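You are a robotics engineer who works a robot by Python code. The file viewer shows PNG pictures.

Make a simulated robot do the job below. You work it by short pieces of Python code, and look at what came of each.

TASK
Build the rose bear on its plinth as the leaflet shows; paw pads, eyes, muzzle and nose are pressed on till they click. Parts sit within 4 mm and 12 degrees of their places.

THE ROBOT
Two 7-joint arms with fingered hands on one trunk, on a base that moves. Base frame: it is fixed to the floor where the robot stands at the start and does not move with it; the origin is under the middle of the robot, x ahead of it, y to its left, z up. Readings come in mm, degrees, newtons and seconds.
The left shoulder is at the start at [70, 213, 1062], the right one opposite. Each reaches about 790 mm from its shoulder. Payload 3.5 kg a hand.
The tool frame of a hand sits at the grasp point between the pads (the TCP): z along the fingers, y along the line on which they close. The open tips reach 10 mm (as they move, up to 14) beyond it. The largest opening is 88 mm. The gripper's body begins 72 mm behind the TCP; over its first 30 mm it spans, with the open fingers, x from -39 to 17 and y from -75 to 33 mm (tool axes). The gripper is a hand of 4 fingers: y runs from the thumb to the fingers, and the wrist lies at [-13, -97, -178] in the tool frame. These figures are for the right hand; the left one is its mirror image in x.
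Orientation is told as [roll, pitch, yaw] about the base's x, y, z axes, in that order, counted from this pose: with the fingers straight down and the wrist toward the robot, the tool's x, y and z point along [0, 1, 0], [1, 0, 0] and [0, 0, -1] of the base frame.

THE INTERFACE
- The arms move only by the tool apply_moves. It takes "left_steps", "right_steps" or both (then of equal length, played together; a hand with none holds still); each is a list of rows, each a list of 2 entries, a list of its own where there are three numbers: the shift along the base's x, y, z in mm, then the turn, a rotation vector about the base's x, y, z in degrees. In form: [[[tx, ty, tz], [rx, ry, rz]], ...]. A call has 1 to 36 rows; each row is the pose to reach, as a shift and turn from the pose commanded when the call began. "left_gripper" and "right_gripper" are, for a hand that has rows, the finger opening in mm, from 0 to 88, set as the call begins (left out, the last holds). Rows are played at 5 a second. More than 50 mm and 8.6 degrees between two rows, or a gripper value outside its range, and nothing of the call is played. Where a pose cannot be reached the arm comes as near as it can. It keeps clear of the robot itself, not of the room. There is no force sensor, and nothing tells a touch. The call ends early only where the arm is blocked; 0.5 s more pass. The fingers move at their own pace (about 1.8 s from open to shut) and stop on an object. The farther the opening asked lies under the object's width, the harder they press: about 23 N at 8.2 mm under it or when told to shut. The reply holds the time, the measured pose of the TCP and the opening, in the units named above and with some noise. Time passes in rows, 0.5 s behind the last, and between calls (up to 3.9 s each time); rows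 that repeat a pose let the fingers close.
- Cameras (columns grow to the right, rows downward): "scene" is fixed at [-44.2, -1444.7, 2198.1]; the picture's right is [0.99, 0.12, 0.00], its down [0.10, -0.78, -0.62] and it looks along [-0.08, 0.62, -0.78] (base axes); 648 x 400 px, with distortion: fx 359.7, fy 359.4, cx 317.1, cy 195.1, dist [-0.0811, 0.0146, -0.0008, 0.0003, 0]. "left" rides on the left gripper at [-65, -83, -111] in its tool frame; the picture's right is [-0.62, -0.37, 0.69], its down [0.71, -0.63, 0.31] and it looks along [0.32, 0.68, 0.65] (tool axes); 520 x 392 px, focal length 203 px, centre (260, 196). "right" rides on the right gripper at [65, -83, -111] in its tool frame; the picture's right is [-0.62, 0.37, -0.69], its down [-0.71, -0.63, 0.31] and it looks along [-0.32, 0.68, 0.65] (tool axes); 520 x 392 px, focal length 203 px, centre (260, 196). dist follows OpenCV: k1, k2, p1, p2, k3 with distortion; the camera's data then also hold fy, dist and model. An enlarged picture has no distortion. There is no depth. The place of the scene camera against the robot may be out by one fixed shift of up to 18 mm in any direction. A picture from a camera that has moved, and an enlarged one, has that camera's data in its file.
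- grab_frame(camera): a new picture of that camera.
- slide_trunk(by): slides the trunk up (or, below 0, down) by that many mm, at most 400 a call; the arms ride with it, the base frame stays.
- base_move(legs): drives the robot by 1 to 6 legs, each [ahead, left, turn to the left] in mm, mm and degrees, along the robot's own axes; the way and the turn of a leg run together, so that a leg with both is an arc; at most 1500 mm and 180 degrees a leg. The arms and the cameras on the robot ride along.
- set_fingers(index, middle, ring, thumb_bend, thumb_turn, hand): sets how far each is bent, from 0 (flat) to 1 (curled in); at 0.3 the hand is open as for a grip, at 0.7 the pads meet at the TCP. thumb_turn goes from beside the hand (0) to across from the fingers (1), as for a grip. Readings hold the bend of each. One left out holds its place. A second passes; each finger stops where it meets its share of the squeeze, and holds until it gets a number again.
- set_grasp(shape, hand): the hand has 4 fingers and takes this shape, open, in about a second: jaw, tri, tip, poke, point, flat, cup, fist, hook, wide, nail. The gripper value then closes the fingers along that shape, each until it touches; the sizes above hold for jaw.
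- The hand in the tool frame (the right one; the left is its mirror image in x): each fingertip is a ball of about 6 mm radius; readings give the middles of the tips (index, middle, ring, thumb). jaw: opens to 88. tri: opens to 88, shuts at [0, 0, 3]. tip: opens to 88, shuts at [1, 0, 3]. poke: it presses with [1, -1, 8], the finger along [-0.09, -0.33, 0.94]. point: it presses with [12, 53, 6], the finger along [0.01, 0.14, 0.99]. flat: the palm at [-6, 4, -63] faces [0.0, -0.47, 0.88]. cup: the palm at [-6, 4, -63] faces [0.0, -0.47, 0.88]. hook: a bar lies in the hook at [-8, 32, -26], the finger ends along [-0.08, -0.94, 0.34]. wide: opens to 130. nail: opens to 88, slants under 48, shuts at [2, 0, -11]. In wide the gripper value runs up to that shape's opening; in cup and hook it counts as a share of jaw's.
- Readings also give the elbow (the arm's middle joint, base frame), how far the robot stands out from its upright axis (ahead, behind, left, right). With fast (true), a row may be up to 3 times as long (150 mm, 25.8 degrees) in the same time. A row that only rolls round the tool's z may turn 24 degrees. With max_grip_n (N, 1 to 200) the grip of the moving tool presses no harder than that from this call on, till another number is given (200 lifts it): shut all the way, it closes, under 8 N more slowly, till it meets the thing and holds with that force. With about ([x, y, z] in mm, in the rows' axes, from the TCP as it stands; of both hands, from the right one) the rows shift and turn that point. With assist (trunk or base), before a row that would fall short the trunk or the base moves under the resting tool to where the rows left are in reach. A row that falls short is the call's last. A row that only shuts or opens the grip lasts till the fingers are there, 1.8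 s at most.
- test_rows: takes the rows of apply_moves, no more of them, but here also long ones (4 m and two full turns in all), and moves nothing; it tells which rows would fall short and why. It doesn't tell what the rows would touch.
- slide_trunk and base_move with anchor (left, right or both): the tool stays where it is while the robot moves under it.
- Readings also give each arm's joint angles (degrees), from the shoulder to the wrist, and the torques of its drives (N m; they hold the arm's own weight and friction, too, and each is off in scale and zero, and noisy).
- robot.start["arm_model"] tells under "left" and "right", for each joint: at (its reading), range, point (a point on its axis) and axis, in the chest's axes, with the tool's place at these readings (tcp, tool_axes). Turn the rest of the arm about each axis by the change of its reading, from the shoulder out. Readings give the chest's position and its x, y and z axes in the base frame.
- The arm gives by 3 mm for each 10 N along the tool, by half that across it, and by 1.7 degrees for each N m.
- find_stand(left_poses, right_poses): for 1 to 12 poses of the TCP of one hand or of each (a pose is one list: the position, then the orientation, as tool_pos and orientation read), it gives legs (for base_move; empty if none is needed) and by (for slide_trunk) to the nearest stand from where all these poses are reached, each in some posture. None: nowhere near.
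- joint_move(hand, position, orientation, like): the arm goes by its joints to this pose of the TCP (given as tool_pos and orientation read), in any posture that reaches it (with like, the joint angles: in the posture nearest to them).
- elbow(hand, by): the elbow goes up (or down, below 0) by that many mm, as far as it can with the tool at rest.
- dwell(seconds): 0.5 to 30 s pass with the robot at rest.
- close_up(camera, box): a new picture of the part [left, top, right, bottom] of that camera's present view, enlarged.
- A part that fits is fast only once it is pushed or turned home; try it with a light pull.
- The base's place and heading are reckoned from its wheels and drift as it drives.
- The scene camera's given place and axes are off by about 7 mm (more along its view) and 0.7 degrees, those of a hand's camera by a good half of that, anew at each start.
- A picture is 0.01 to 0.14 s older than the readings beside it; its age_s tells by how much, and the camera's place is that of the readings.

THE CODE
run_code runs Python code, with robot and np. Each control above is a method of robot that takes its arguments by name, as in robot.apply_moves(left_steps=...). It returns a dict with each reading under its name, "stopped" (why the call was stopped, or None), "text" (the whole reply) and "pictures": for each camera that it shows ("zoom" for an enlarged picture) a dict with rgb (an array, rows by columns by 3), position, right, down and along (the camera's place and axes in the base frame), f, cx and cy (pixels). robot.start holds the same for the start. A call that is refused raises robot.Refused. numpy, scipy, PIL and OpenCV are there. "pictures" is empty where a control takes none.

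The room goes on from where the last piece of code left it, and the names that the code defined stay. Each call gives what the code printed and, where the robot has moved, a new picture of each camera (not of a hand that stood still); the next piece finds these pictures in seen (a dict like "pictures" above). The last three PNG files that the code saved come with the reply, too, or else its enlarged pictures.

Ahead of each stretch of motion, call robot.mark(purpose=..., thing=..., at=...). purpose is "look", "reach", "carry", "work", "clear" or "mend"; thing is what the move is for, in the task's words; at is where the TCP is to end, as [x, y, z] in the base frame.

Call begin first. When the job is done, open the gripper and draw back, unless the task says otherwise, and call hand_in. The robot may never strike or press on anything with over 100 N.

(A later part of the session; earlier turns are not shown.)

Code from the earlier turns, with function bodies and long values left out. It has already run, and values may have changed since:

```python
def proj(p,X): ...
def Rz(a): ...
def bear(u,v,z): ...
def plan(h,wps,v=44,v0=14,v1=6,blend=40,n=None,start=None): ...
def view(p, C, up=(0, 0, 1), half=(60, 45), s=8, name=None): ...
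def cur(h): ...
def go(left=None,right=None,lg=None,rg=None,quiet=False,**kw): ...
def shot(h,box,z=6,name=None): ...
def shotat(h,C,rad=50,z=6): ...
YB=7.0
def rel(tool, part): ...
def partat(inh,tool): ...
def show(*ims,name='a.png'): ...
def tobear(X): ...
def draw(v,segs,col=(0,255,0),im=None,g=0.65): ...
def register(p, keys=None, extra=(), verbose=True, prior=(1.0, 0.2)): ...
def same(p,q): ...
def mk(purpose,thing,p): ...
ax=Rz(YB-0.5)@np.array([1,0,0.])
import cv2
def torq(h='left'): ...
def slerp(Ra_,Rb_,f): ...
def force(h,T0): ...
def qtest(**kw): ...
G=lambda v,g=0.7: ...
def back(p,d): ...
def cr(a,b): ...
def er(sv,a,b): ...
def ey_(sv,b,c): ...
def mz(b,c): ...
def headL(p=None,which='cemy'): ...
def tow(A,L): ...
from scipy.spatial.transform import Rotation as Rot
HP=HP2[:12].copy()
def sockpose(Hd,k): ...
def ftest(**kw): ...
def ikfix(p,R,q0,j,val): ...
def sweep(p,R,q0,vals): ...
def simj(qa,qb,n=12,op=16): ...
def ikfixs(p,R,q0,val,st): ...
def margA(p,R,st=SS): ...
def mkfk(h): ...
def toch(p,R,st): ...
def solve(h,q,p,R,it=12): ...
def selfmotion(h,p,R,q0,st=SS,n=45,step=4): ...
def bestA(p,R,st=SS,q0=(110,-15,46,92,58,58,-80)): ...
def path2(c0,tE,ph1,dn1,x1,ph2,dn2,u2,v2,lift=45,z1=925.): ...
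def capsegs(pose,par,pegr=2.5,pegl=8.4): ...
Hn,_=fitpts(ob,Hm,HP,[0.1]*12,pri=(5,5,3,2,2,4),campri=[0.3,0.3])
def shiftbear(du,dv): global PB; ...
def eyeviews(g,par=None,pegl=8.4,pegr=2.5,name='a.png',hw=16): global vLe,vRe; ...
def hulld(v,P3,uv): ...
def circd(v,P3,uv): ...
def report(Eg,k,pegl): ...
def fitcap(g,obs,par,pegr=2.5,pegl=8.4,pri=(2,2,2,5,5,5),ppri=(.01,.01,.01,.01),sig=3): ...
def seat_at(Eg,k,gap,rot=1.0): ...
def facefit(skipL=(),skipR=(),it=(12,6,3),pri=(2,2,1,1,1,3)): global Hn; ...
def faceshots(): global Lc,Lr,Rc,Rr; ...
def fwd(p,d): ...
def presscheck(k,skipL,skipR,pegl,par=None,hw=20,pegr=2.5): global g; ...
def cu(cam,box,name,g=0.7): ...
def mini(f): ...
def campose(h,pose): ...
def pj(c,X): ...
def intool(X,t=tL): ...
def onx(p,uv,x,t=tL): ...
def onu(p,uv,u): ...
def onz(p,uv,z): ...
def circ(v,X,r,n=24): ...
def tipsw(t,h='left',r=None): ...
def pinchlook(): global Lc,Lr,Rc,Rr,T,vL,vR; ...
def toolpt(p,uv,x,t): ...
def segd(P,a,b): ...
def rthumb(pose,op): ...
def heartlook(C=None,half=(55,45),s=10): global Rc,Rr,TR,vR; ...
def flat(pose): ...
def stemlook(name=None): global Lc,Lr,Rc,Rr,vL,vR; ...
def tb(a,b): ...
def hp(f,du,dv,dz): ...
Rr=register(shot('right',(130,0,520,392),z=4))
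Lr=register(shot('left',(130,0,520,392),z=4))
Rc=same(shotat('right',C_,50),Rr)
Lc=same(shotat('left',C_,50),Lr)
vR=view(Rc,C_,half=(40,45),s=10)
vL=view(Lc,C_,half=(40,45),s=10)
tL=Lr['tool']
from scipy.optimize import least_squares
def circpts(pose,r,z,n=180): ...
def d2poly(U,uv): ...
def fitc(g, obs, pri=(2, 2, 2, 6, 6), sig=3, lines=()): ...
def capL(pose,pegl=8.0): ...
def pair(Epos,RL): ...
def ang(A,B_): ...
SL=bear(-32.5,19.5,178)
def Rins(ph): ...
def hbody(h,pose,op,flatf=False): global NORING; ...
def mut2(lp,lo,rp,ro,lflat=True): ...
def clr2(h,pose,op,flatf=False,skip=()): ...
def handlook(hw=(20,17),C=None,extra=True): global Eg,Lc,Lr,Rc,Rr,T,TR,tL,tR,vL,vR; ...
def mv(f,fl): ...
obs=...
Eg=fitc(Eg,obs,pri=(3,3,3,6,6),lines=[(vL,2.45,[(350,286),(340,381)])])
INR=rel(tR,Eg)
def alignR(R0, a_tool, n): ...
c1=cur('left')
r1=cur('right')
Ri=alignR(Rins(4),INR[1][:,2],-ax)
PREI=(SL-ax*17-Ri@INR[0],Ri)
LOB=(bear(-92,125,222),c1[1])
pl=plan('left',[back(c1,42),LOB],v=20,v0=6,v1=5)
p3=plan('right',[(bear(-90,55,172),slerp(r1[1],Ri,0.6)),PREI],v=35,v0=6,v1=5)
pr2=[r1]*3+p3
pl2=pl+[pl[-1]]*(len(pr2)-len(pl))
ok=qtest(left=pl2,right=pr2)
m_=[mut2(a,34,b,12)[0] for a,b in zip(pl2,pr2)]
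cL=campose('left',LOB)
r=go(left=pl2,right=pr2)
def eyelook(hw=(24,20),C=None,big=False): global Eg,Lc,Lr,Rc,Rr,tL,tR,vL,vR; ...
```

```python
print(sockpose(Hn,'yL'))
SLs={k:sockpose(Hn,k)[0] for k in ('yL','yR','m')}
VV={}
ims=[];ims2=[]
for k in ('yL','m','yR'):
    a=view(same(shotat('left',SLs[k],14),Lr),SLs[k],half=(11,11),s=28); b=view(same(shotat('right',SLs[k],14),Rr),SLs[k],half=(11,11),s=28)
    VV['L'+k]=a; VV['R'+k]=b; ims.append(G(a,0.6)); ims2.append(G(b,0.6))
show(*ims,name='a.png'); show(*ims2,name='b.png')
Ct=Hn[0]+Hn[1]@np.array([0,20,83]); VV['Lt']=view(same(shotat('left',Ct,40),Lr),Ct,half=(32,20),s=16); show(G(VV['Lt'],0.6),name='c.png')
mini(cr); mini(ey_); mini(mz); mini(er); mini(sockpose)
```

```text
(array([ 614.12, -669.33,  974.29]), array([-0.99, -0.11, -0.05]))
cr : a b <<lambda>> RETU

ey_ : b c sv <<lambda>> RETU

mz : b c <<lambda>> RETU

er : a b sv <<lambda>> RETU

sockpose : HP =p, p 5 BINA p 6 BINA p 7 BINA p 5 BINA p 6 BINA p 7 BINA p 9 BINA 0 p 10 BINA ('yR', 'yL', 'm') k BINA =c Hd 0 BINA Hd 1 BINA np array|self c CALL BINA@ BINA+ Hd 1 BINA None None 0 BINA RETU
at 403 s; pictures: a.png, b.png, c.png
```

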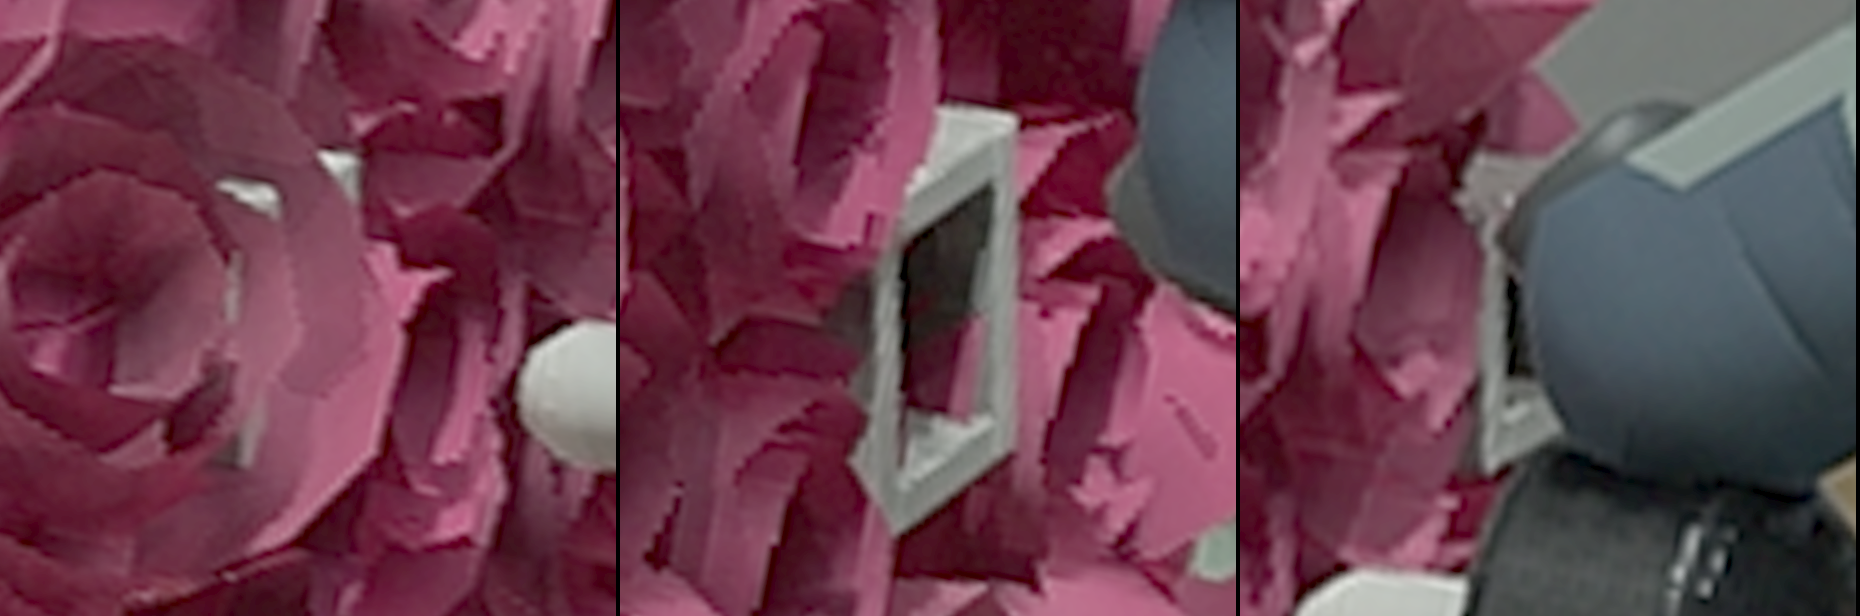

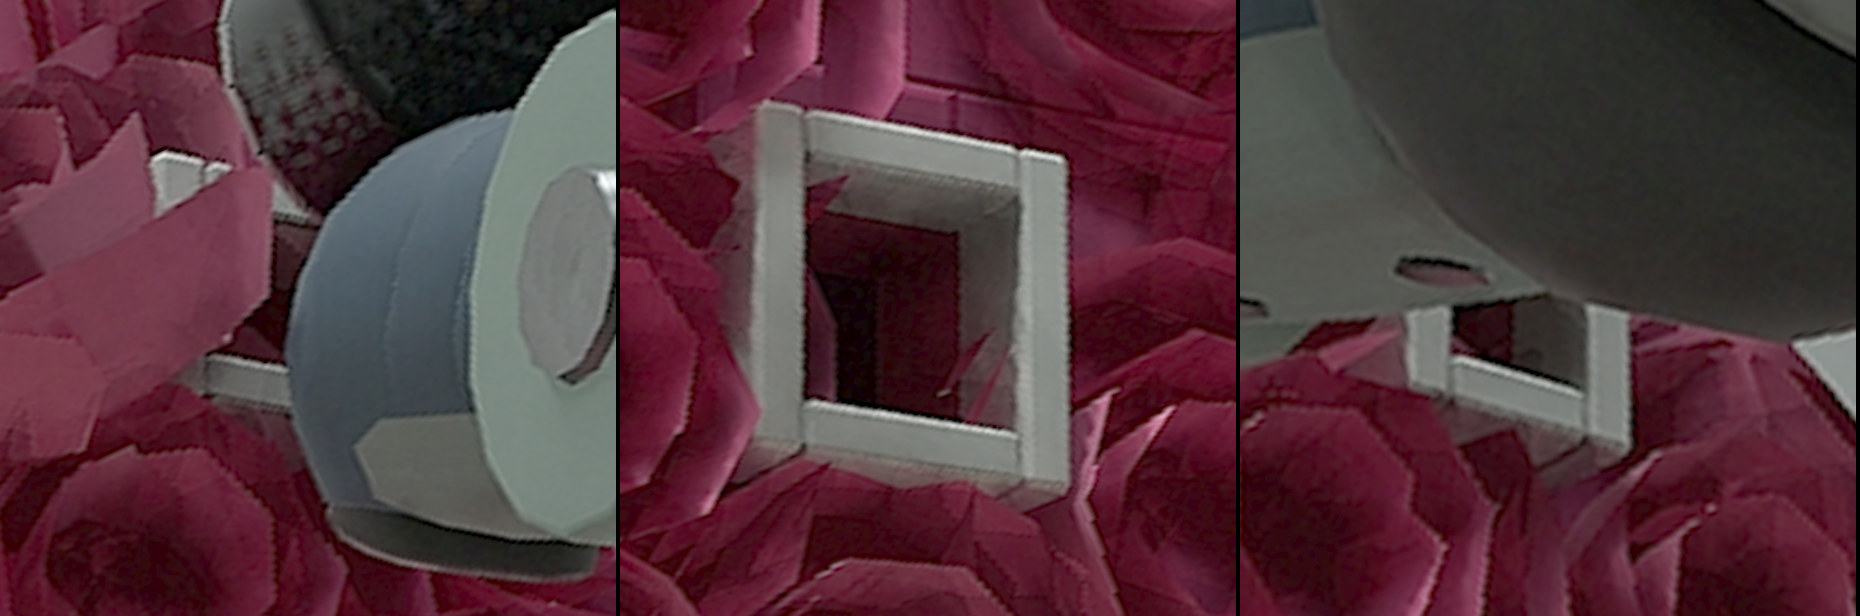

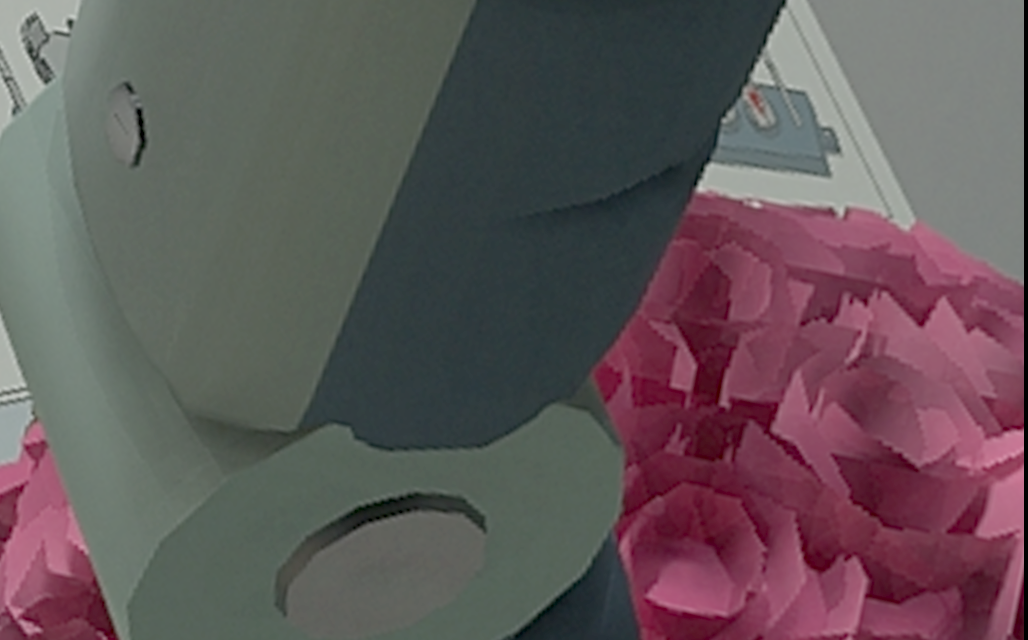

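```python
def hpt(k,a,b):
    c={'yL':(HP[5],HP[6],HP[7]),'yR':(HP[5],-HP[6],HP[7]),'m':(HP[9],0,HP[10])}[k]; return np.array([c[0],c[1]+a,c[2]+b])
def fithead(H0,obs,pri=(4,4,2,1.0,1.0,4)):
    def mod(x): return (H0[0]+Rz(YB)@x[:3],H0[1]@Rot.from_rotvec(np.radians(x[3:6])).as_matrix())
    def res(x):
        p=mod(x); o=[]
        for v,X,uv in obs:
            W=p[0]+p[1]@np.asarray(X); sc=v['f']/np.linalg.norm(W-v['position'])
            o+=list((proj(v,W[None])[0]-np.array(uv))/sc/0.15)
        return np.r_[o,x/np.array(pri)]
    s=least_squares(res,np.zeros(6),loss='soft_l1',f_scale=1.5)
    sd=np.sqrt(np.diag(np.linalg.inv(s.jac.T@s.jac))); print('x',np.round(s.x,2),'sd',np.round(sd,2),'res mm',np.round(s.fun[:-6]*0.15,2))
    return mod(s.x)
m_=6.38;e_=4.87
obs=[(VV['Rm'],hpt('m',m_,m_),(137,101)),(VV['Rm'],hpt('m',-m_,m_),(446,157)),(VV['Rm'],hpt('m',-m_,-m_),(450,484)),(VV['Rm'],hpt('m',m_,-m_),(132,436)),
 (VV['Lm'],hpt('m',-m_,m_),(397,119)),(VV['Lm'],hpt('m',-m_,-m_),(394,452)),(VV['Lm'],hpt('m',m_,-m_),(273,537)),
 (VV['RyR'],hpt('yR',-e_,-e_),(392,444)),(VV['RyR'],hpt('yR',e_,-e_),(168,381)),(VV['LyR'],hpt('yR',e_,-e_),(244,477)),
 (VV['RyL'],hpt('yL',e_,e_),(158,151)),(VV['RyL'],hpt('yL',2.87,-2.87),(208,353)),(VV['RyL'],hpt('yL',2.87,-e_),(203,392)),(VV['LyL'],hpt('yL',-e_,e_),(358,157))]
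Hn=fithead((bear(3.5,-1.5,119.4),Rz(YB)),obs)
print(tobear(Hn[0]),np.round(Rot.from_matrix(Rz(YB).T@Hn[1]).as_euler('xyz',degrees=True),2))
S_,n_=sockpose(Hn,'yL'); print('socket',tobear(S_))
Ce=Eg[0]-ax*2
vLe=view(same(shotat('left',Ce,20),Lr),Ce,half=(15,13),s=32); vRe=view(same(shotat('right',Ce,20),Rr),Ce,half=(15,13),s=32)
show(G(vLe,0.5),G(vRe,0.5),name='a.png')
```

```text
x [-0.88  1.42  0.46 -0.07 -0.79  1.68] sd [0.29 0.23 0.24 0.22 0.34 0.28] res mm [ 0.01 -0.39  0.13 -0.29  0.02  0.17 -0.02  0.14  0.25 -0.51  0.16 -0.4  -0.53  0.36 -0.03  0.44 -0.12  0.35  0.04 -0.01 -0.14 -0.1  -0.16 -0.05 -0.01  0.37
  0.16 -0.09]
[  2.62  -0.08 119.86] [-0.09 -0.79  1.68]
socket [-34.74  19.89 177.89]
at 403 s; pictures: a.png
```

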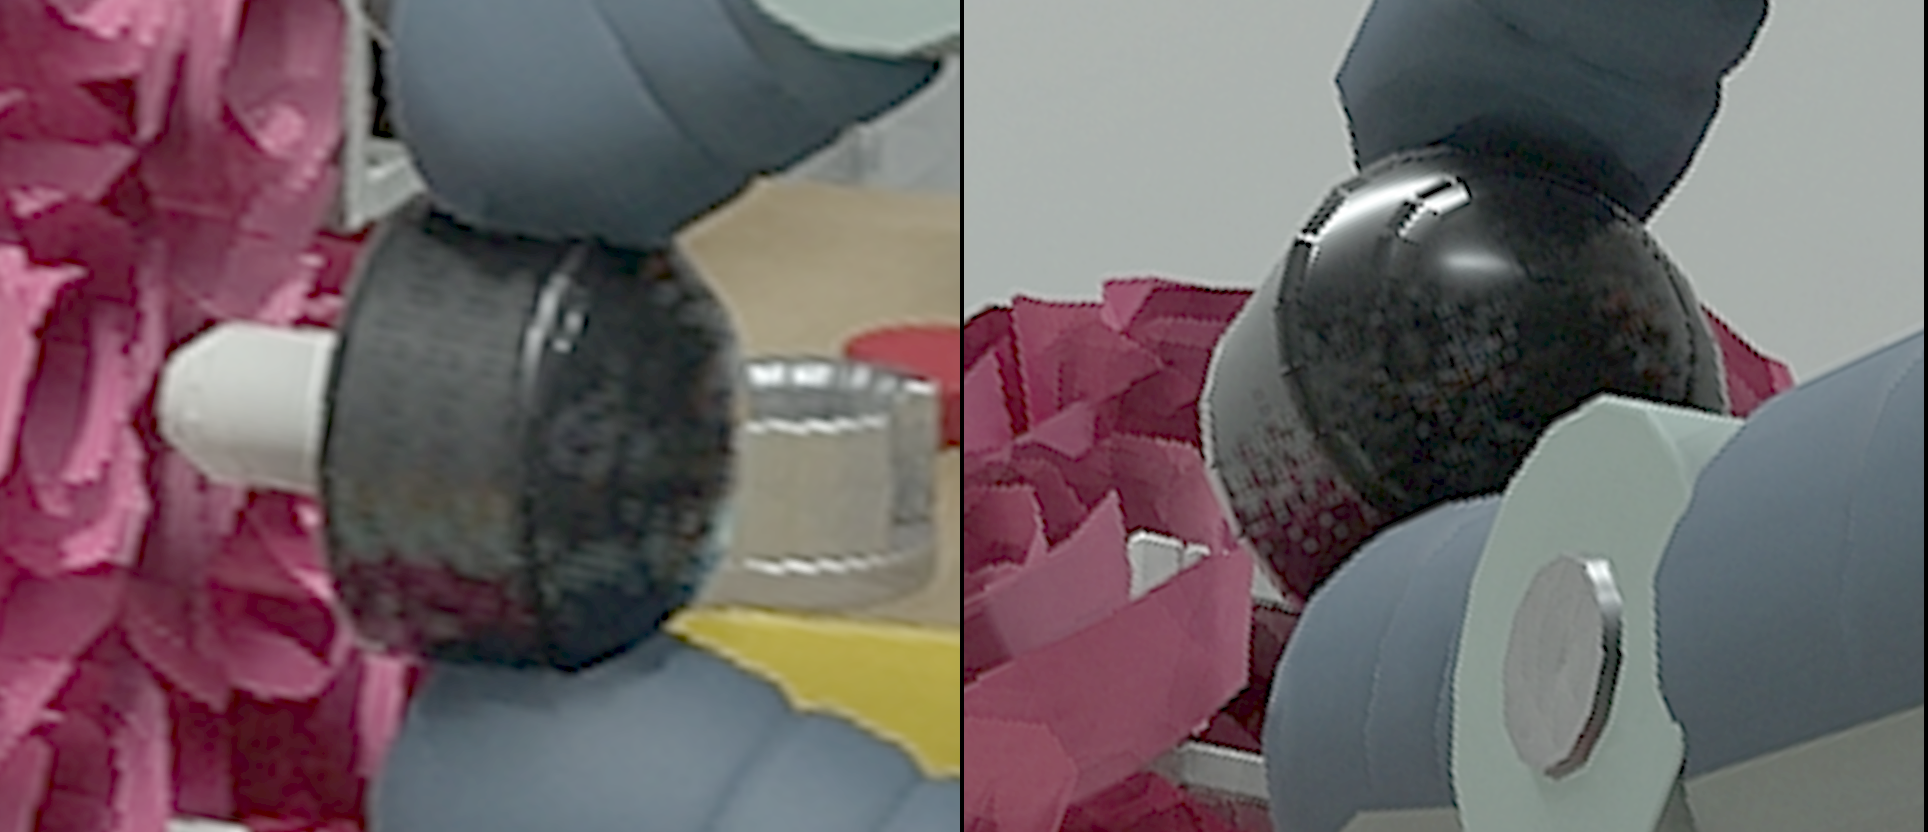

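```python
o2=lambda L:[(a-964,b) for a,b in L]
obs=[(vLe,7.36,0.2,[(380,220),(345,310),(323,420),(328,560),(355,635)]),(vLe,7.36,6.6,[(575,255),(535,330),(525,450),(535,590),(565,668)]),(vLe,1.5,-8.0,[(160,400)]),
     (vRe,7.36,0.2,o2([(1235,320),(1203,400),(1212,480),(1250,555),(1295,598)])),(vRe,7.36,6.6,o2([(1345,190),(1300,245),(1280,320),(1310,410),(1380,485),(1440,148),(1560,160),(1660,240),(1722,370)]))]
Eg=fitc(Eg,obs,pri=(2,2,2,3,3),sig=4,lines=[(vLe,2.45,[(240,322),(325,330),(225,480),(310,492)])])
INR=rel(tR,Eg); print('in right',np.round(INR[0],2),np.round(INR[1][:,2],3))
def rep2(Eg,k,pegl=8.0):
    S_,n_=sockpose(Hn,k); a=Eg[1][:,2]
    f=lambda X:np.round((X-S_)@Hn[1],2)
    print('underside',f(Eg[0]),'peg tip',f(Eg[0]-a*pegl),'tilt (v,z) deg',np.round(np.degrees((-a@Hn[1])[1:]),1))
rep2(Eg,'yL')
show(draw(vLe,capL(Eg),g=0.5),draw(vRe,capL(Eg),g=0.5),name='c.png')
def eyeto(h,Eg,k,gap,rot=1.0,dv=0,dz=0):
    # commanded pose that takes the part (underside Eg) to gap before socket k
    S_,n_=sockpose(Hn,k); a=Eg[1][:,2]; w=np.cross(a,n_); dR_=Rot.from_rotvec(w/np.linalg.norm(w)*np.arctan2(np.linalg.norm(w),a@n_)*rot).as_matrix()
    c=cur(h); tgt=S_+n_*gap+Hn[1][:,1]*dv+Hn[1][:,2]*dz
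    return (tgt+dR_@(c[0]-Eg[0]),dR_@c[1])
r1=cur('right'); g_=eyeto('right',Eg,'yL',10.0)
pr_=plan('right',[g_],v=4,v0=2,v1=1.5); print(len(pr_),qtest(right=pr_))
mk('carry','eye',g_[0])
r=go(right=pr_)
eyelook((18,15),sockpose(Hn,'yL')[0]-ax*8); rep2(Eg,'yL')
```

```text
x [ 0.2  -0.29 -0.37 -0.24  0.47] sd [0.08 0.06 0.08 0.45 0.62] res [ 1.   0.4  1.2  1.7  2.3 -1.9  1.1 -0.9 -1.1  1.2  0.1 -0.1  0.7  1.   1.2  0.1 -1.3 -1.   0.7 -0.6 -3.4  1.4  4.7  3.3  1.4  0.4  0.2  0.6  1.6]
in right [0.77 0.63 9.5 ] [ 0.13 -0.01 -0.99]
underside [-17.8    1.93  -1.  ] peg tip [-9.8   1.78 -1.14] tilt (v,z) deg [-1. -1.]
4 (True, 'test: every row is in reach')
t 404.5 right [ 595.81 -672.82  973.1 ] [102.2, -86.0, -87.9] err [-2.41  1.15 -1.45] [-0.03 -0.1   0.23] open 11.4 q [48, 21, 87, 75, -68, -12, -117] chest 1139.4
reg right 143 d [-1.63  0.49 -1.01  0.01  0.09 -0.03] rms 0.05 true-cmd [-3.5   1.71 -1.35] [-0.02 -0.04  0.18]
reg left 243 d [-0.19  1.6  -0.83  0.1   0.07  0.07] rms 0.06 true-cmd [-0.87  1.46  0.  ] [ 0.09 -0.    0.2 ]
underside [-9.87  0.14 -0.23] peg tip [-1.87  0.14 -0.22] tilt (v,z) deg [0.  0.1]
at 405 s; pictures: scene, right, c.png, a.png, b.png
```

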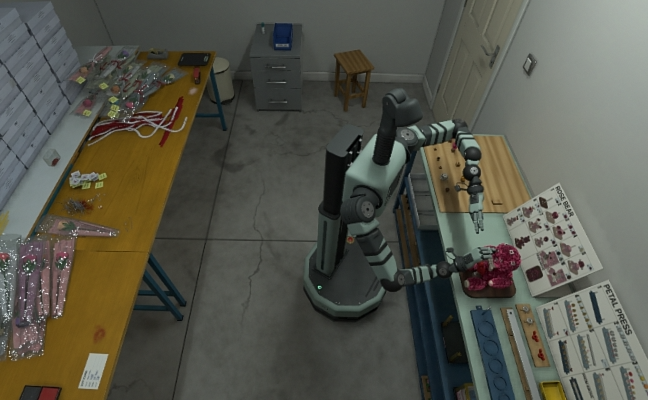

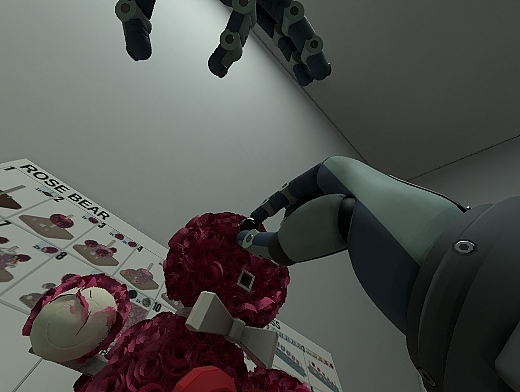

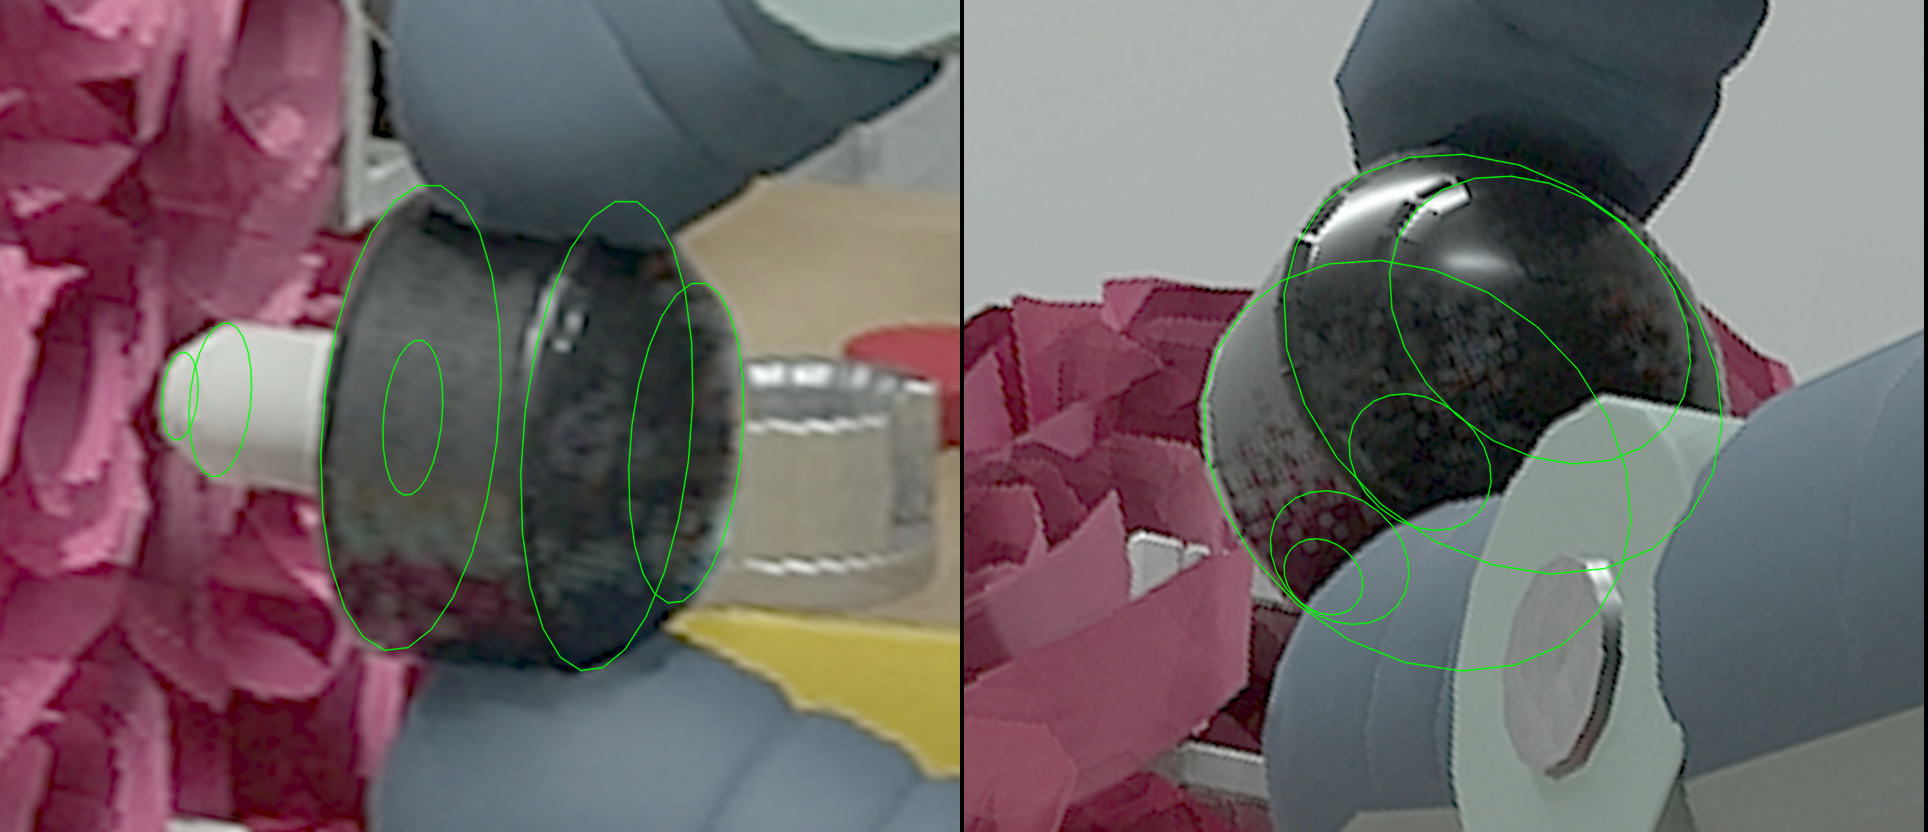

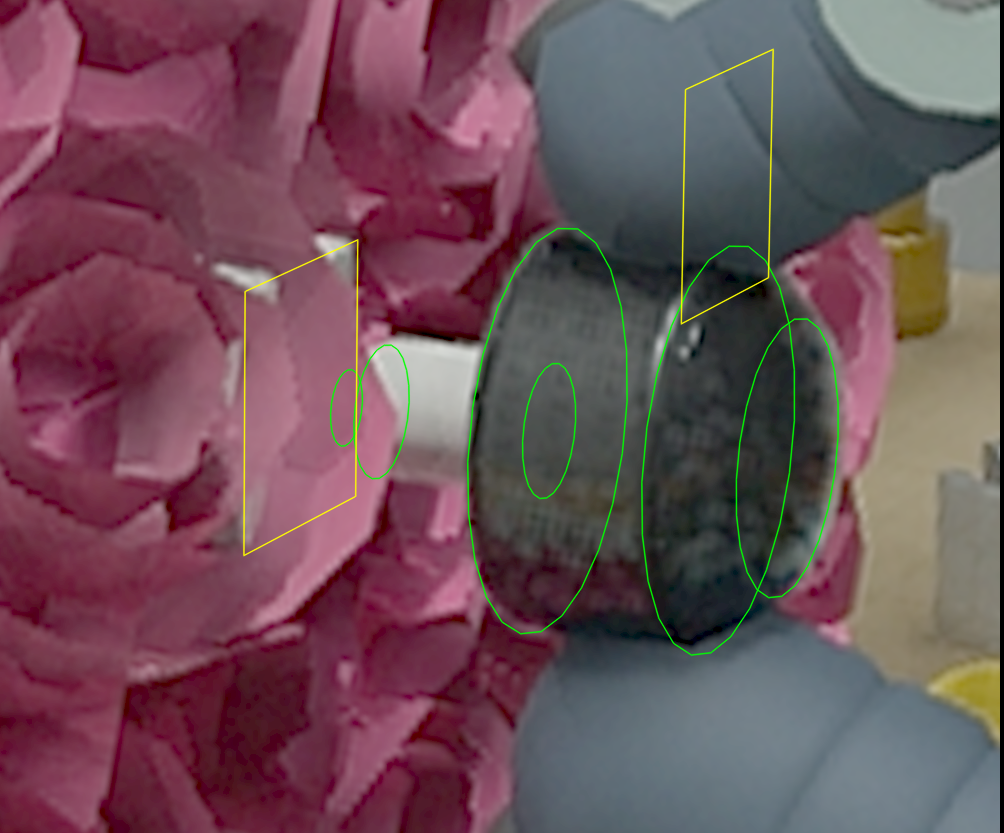

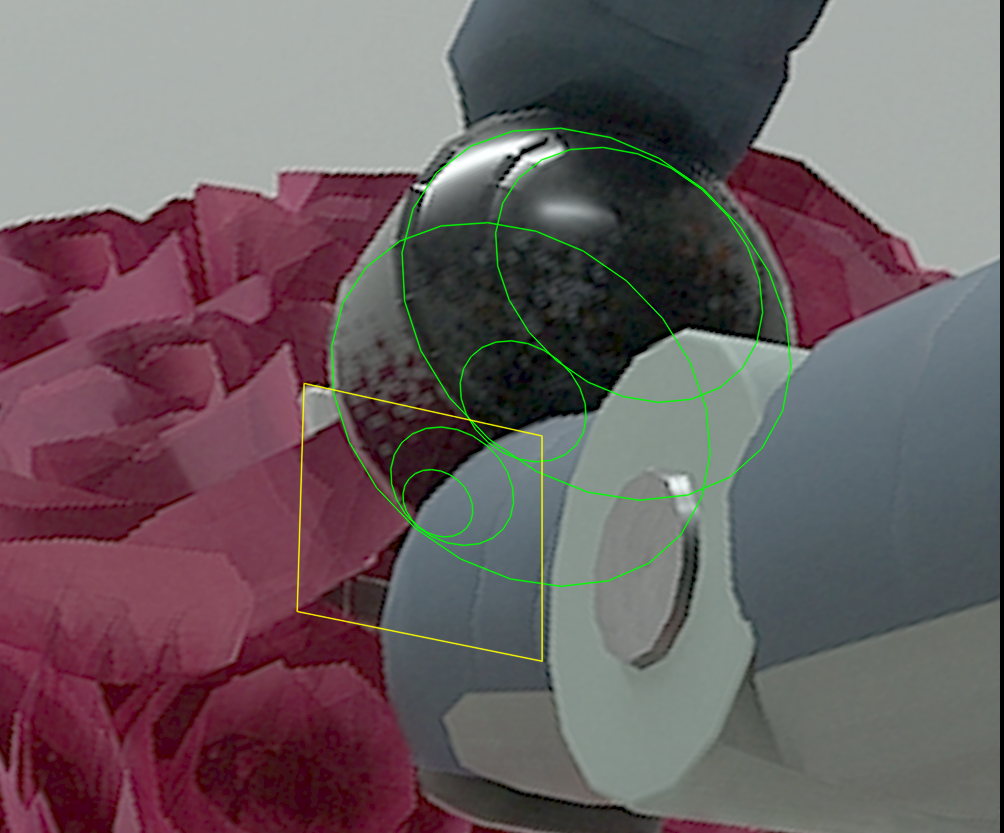

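```python
Eg=(Eg[0]+np.array([0,0,0.3]),Eg[1]); INR=rel(tR,Eg)
r1=cur('right'); T0=torq('right')
pr_=[eyeto('right',Eg,'yL',g) for g in (9.2,8.2,7.0,5.5,4.0,2.6,1.4,0.6)]
Lc0=Lc
mk('work','eye',pr_[-1][0])
r=go(right=pr_)
print('force',force('right',T0))
eyelook((26,24),sockpose(Hn,'yL')[0]+np.array([-3,-5,-8])); rep2(Eg,'yL')
```

```text
t 406.4 right [ 603.5  -671.69  974.3 ] [102.2, -86.0, -88.0] err [-3.93  1.29 -0.31] [-0.03 -0.16  0.15] open 11.4 q [48, 19, 88, 73, -67, -12, -116] chest 1139.4
force [1.5 0.2 0.2]
reg right 137 d [-1.68  0.71 -1.24 -0.06  0.06 -0.02] rms 0.06 true-cmd [-4.04  1.89 -1.26] [-0.05 -0.11  0.18]
reg left 242 d [-0.2   1.59 -0.86  0.1   0.07  0.07] rms 0.06 true-cmd [-0.92  1.45  0.01] [ 0.09 -0.01  0.2 ]
underside [-1.12  0.24  0.09] peg tip [6.88 0.25 0.1 ] tilt (v,z) deg [0.  0.1]
at 406 s; pictures: scene, right, a.png, b.png
```

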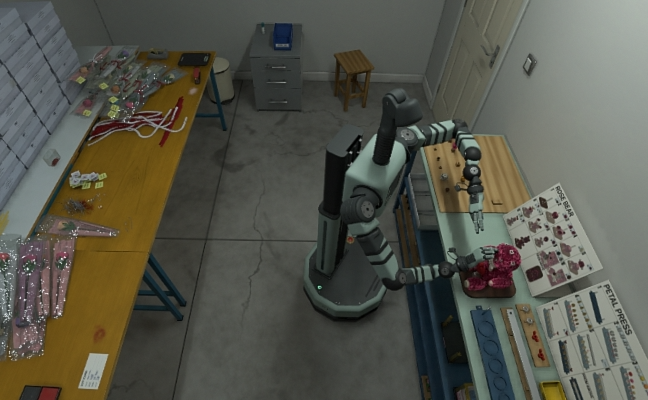

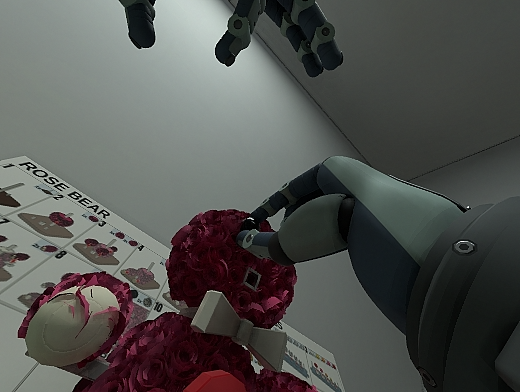

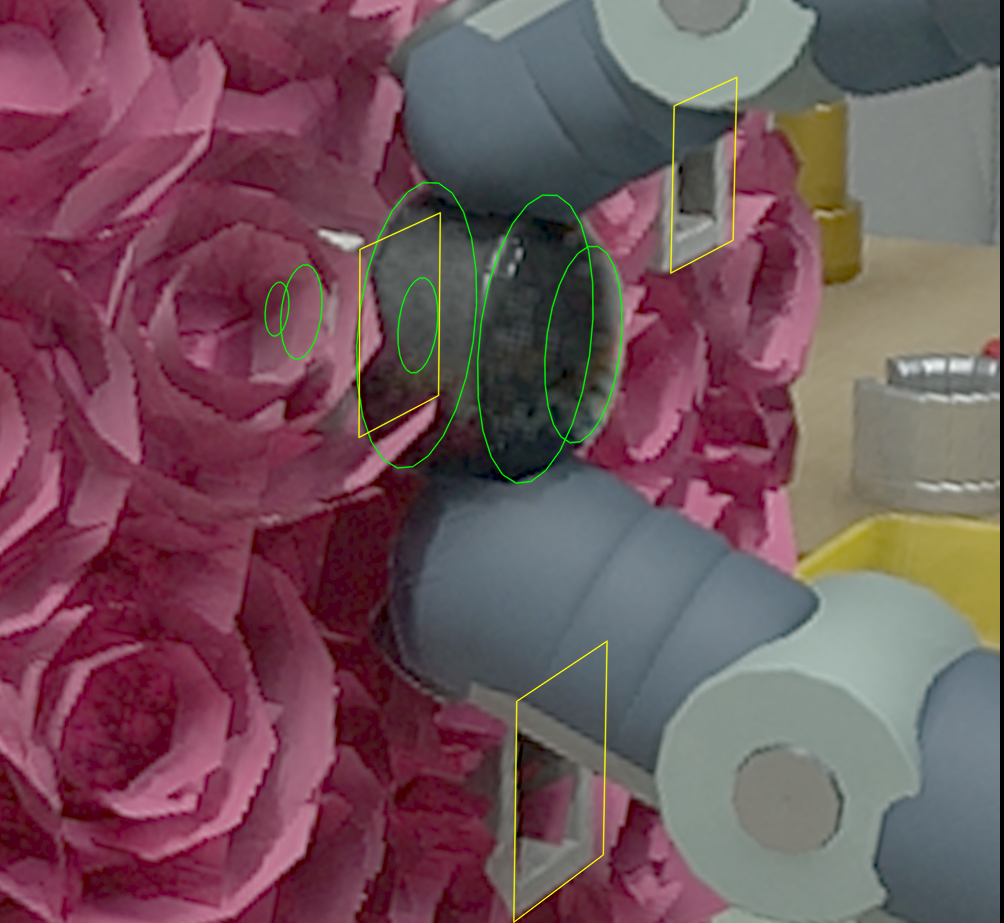

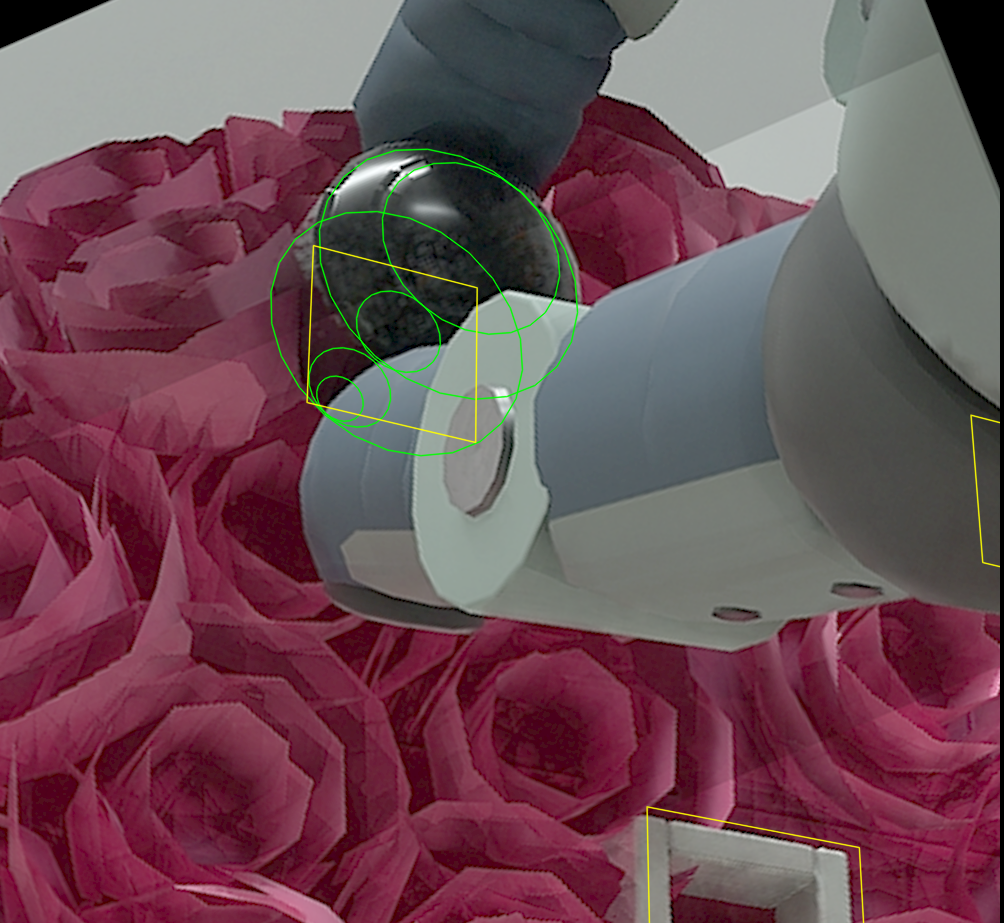

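```python
def shiftof(pa,pb,X,half=7,s=12):
    a=view(pa,X,half=(half,half),s=s); b=view(pb,X,half=(half+4,half+4),s=s)
    A=cv2.cvtColor(a['rgb'],cv2.COLOR_RGB2GRAY).astype(np.float32); Bm=cv2.cvtColor(b['rgb'],cv2.COLOR_RGB2GRAY).astype(np.float32)
    m=cv2.matchTemplate(Bm,A,cv2.TM_CCOEFF_NORMED); _,sc,_,(x,y)=cv2.minMaxLoc(m)
    def sub(l,c,r_): return 0.5*(l-r_)/(l-2*c+r_) if (l-2*c+r_)!=0 else 0
    dx=sub(m[y,x-1],m[y,x],m[y,x+1]) if 0<x<m.shape[1]-1 else 0; dy=sub(m[y-1,x],m[y,x],m[y+1,x]) if 0<y<m.shape[0]-1 else 0
    return np.round([(x+dx-4*s)/s,-(y+dy-4*s)/s,sc],2)
S_,n_=sockpose(Hn,'yL')
print('near socket (right,up)',shiftof(Lc0,Lc,S_+ax*6+Rz(YB)@[0,2,0],half=5))
print('view right axis',np.round(Rz(YB).T@vL['right'],2))
v_=view(Lc,S_-ax*3,half=(17,21),s=24); show(draw(v_,capL(Eg),g=0.45),G(v_,0.4),name='a.png')
```

```text
near socket (right,up) [-1.02 -0.    0.92]
view right axis [-0.9  -0.43  0.  ]
at 406 s; pictures: a.png
```

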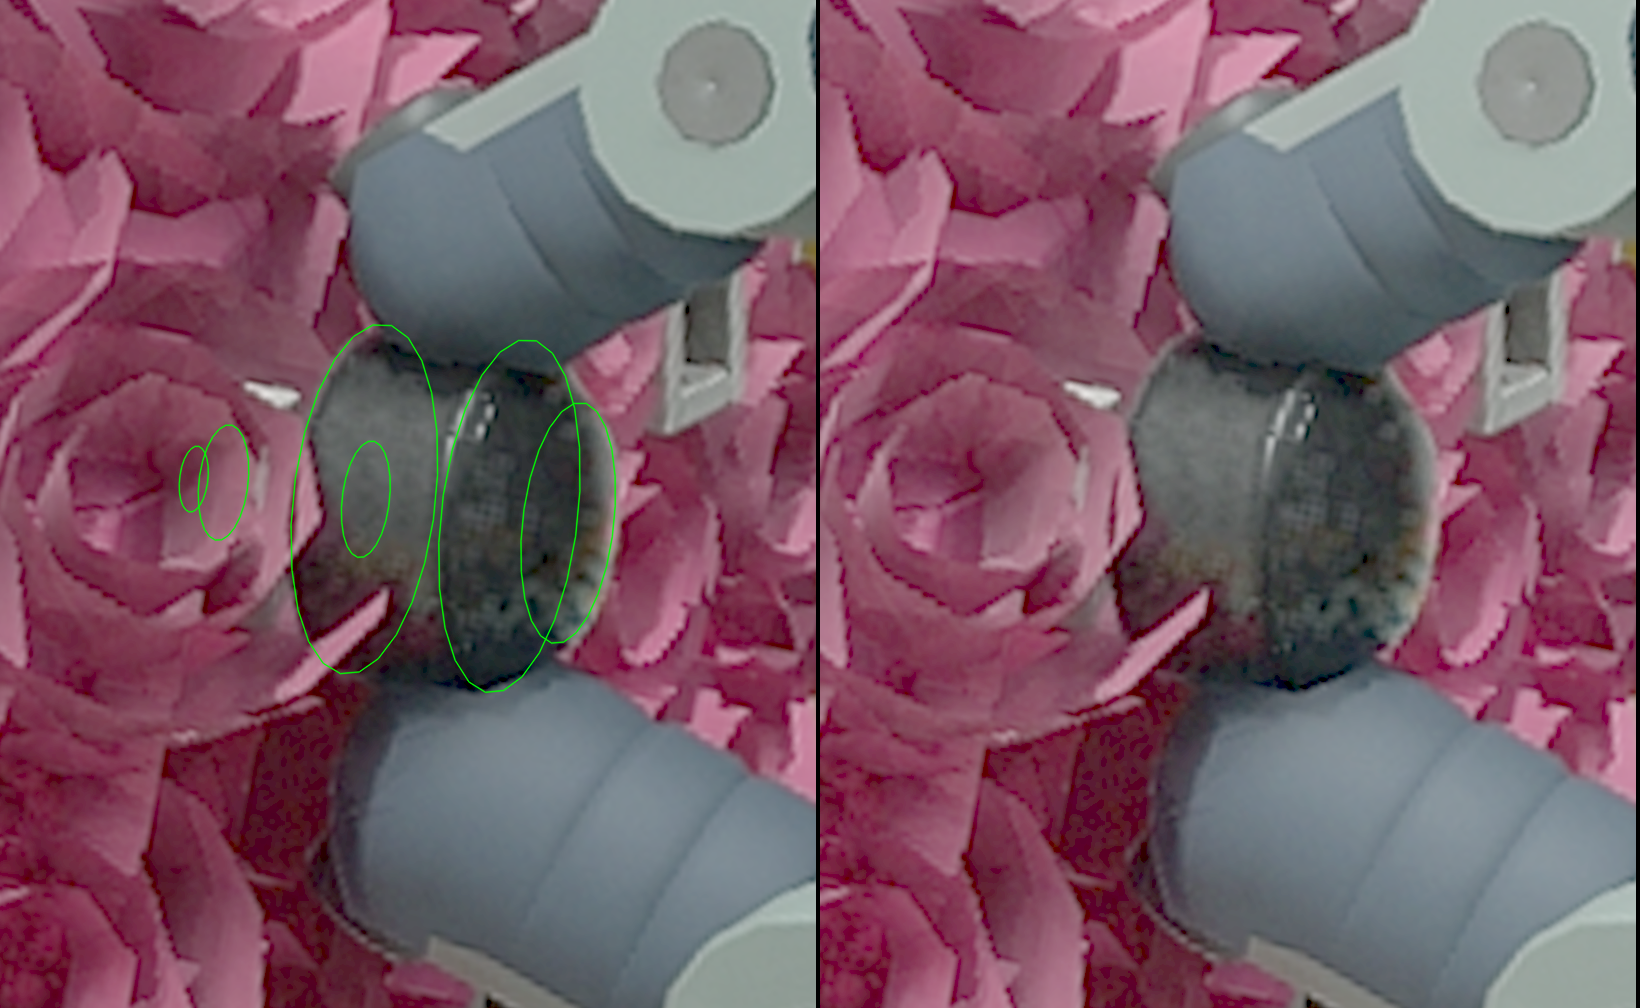

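```python
r1=cur('right'); S_,n_=sockpose(Hn,'yL')
bk=lambda d,p=None:((r1 if p is None else p)[0]+n_*d,(r1 if p is None else p)[1])
mk('work','eye',bk(4.6)[0])
r=go(right=[bk(0.6),bk(1.2),bk(3.4),bk(4.6)],rg=15.8)
print(r['right_fingertips'])
r=go(right=[bk(4.6)],rg=0,max_grip_n=8)
print(r['right_fingertips'])
Lc1=Lc
eyelook((26,24),S_+np.array([-3,-5,-8]))
print('near socket (right,up)',shiftof(Lc0,Lc,S_+ax*6+Rz(YB)@[0,2,0],half=5))
v_=view(Lc,S_-ax*3,half=(17,21),s=24); v0_=view(Lc1,S_-ax*3,half=(17,21),s=24); show(G(v0_,0.45),G(v_,0.45),name='a.png')
```

```text
t 407.9 right [ 598.91 -673.41  973.  ] [101.6, -86.0, -87.3] err [-3.96  0.13 -1.55] [-0.03 -0.12  0.25] open 13.5 q [48, 20, 87, 74, -68, -12, -116] chest 1139.4
[[0.6, 12.0, 3.9], [-7.1, -2.2, -41.1], [-21.1, -5.5, -46.9], [-0.6, -14.0, 3.8]]
t 409.1 right [ 598.41 -673.91  973.4 ] [102.4, -86.0, -88.2] err [-4.45 -0.38 -1.15] [-0.03 -0.17  0.15] open 6.1 q [48, 20, 88, 74, -68, -12, -116] chest 1139.4
[[0.8, 6.2, 2.4], [-7.6, -3.3, -42.8], [-20.7, -5.8, -48.8], [0.0, -5.2, 0.8]]
reg right 141 d [-1.84  1.17 -0.9   0.    0.02  0.09] rms 0.05 true-cmd [-4.56  1.33 -1.24] [-0.01 -0.13  0.16]
reg left 240 d [-0.25  1.59 -0.81  0.1   0.06  0.07] rms 0.06 true-cmd [-1.12  1.22  0.09] [ 0.1  -0.03  0.2 ]
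near socket (right,up) [-4.   -0.19  0.63]
at 409 s; pictures: scene, right, b.png, a.png
```

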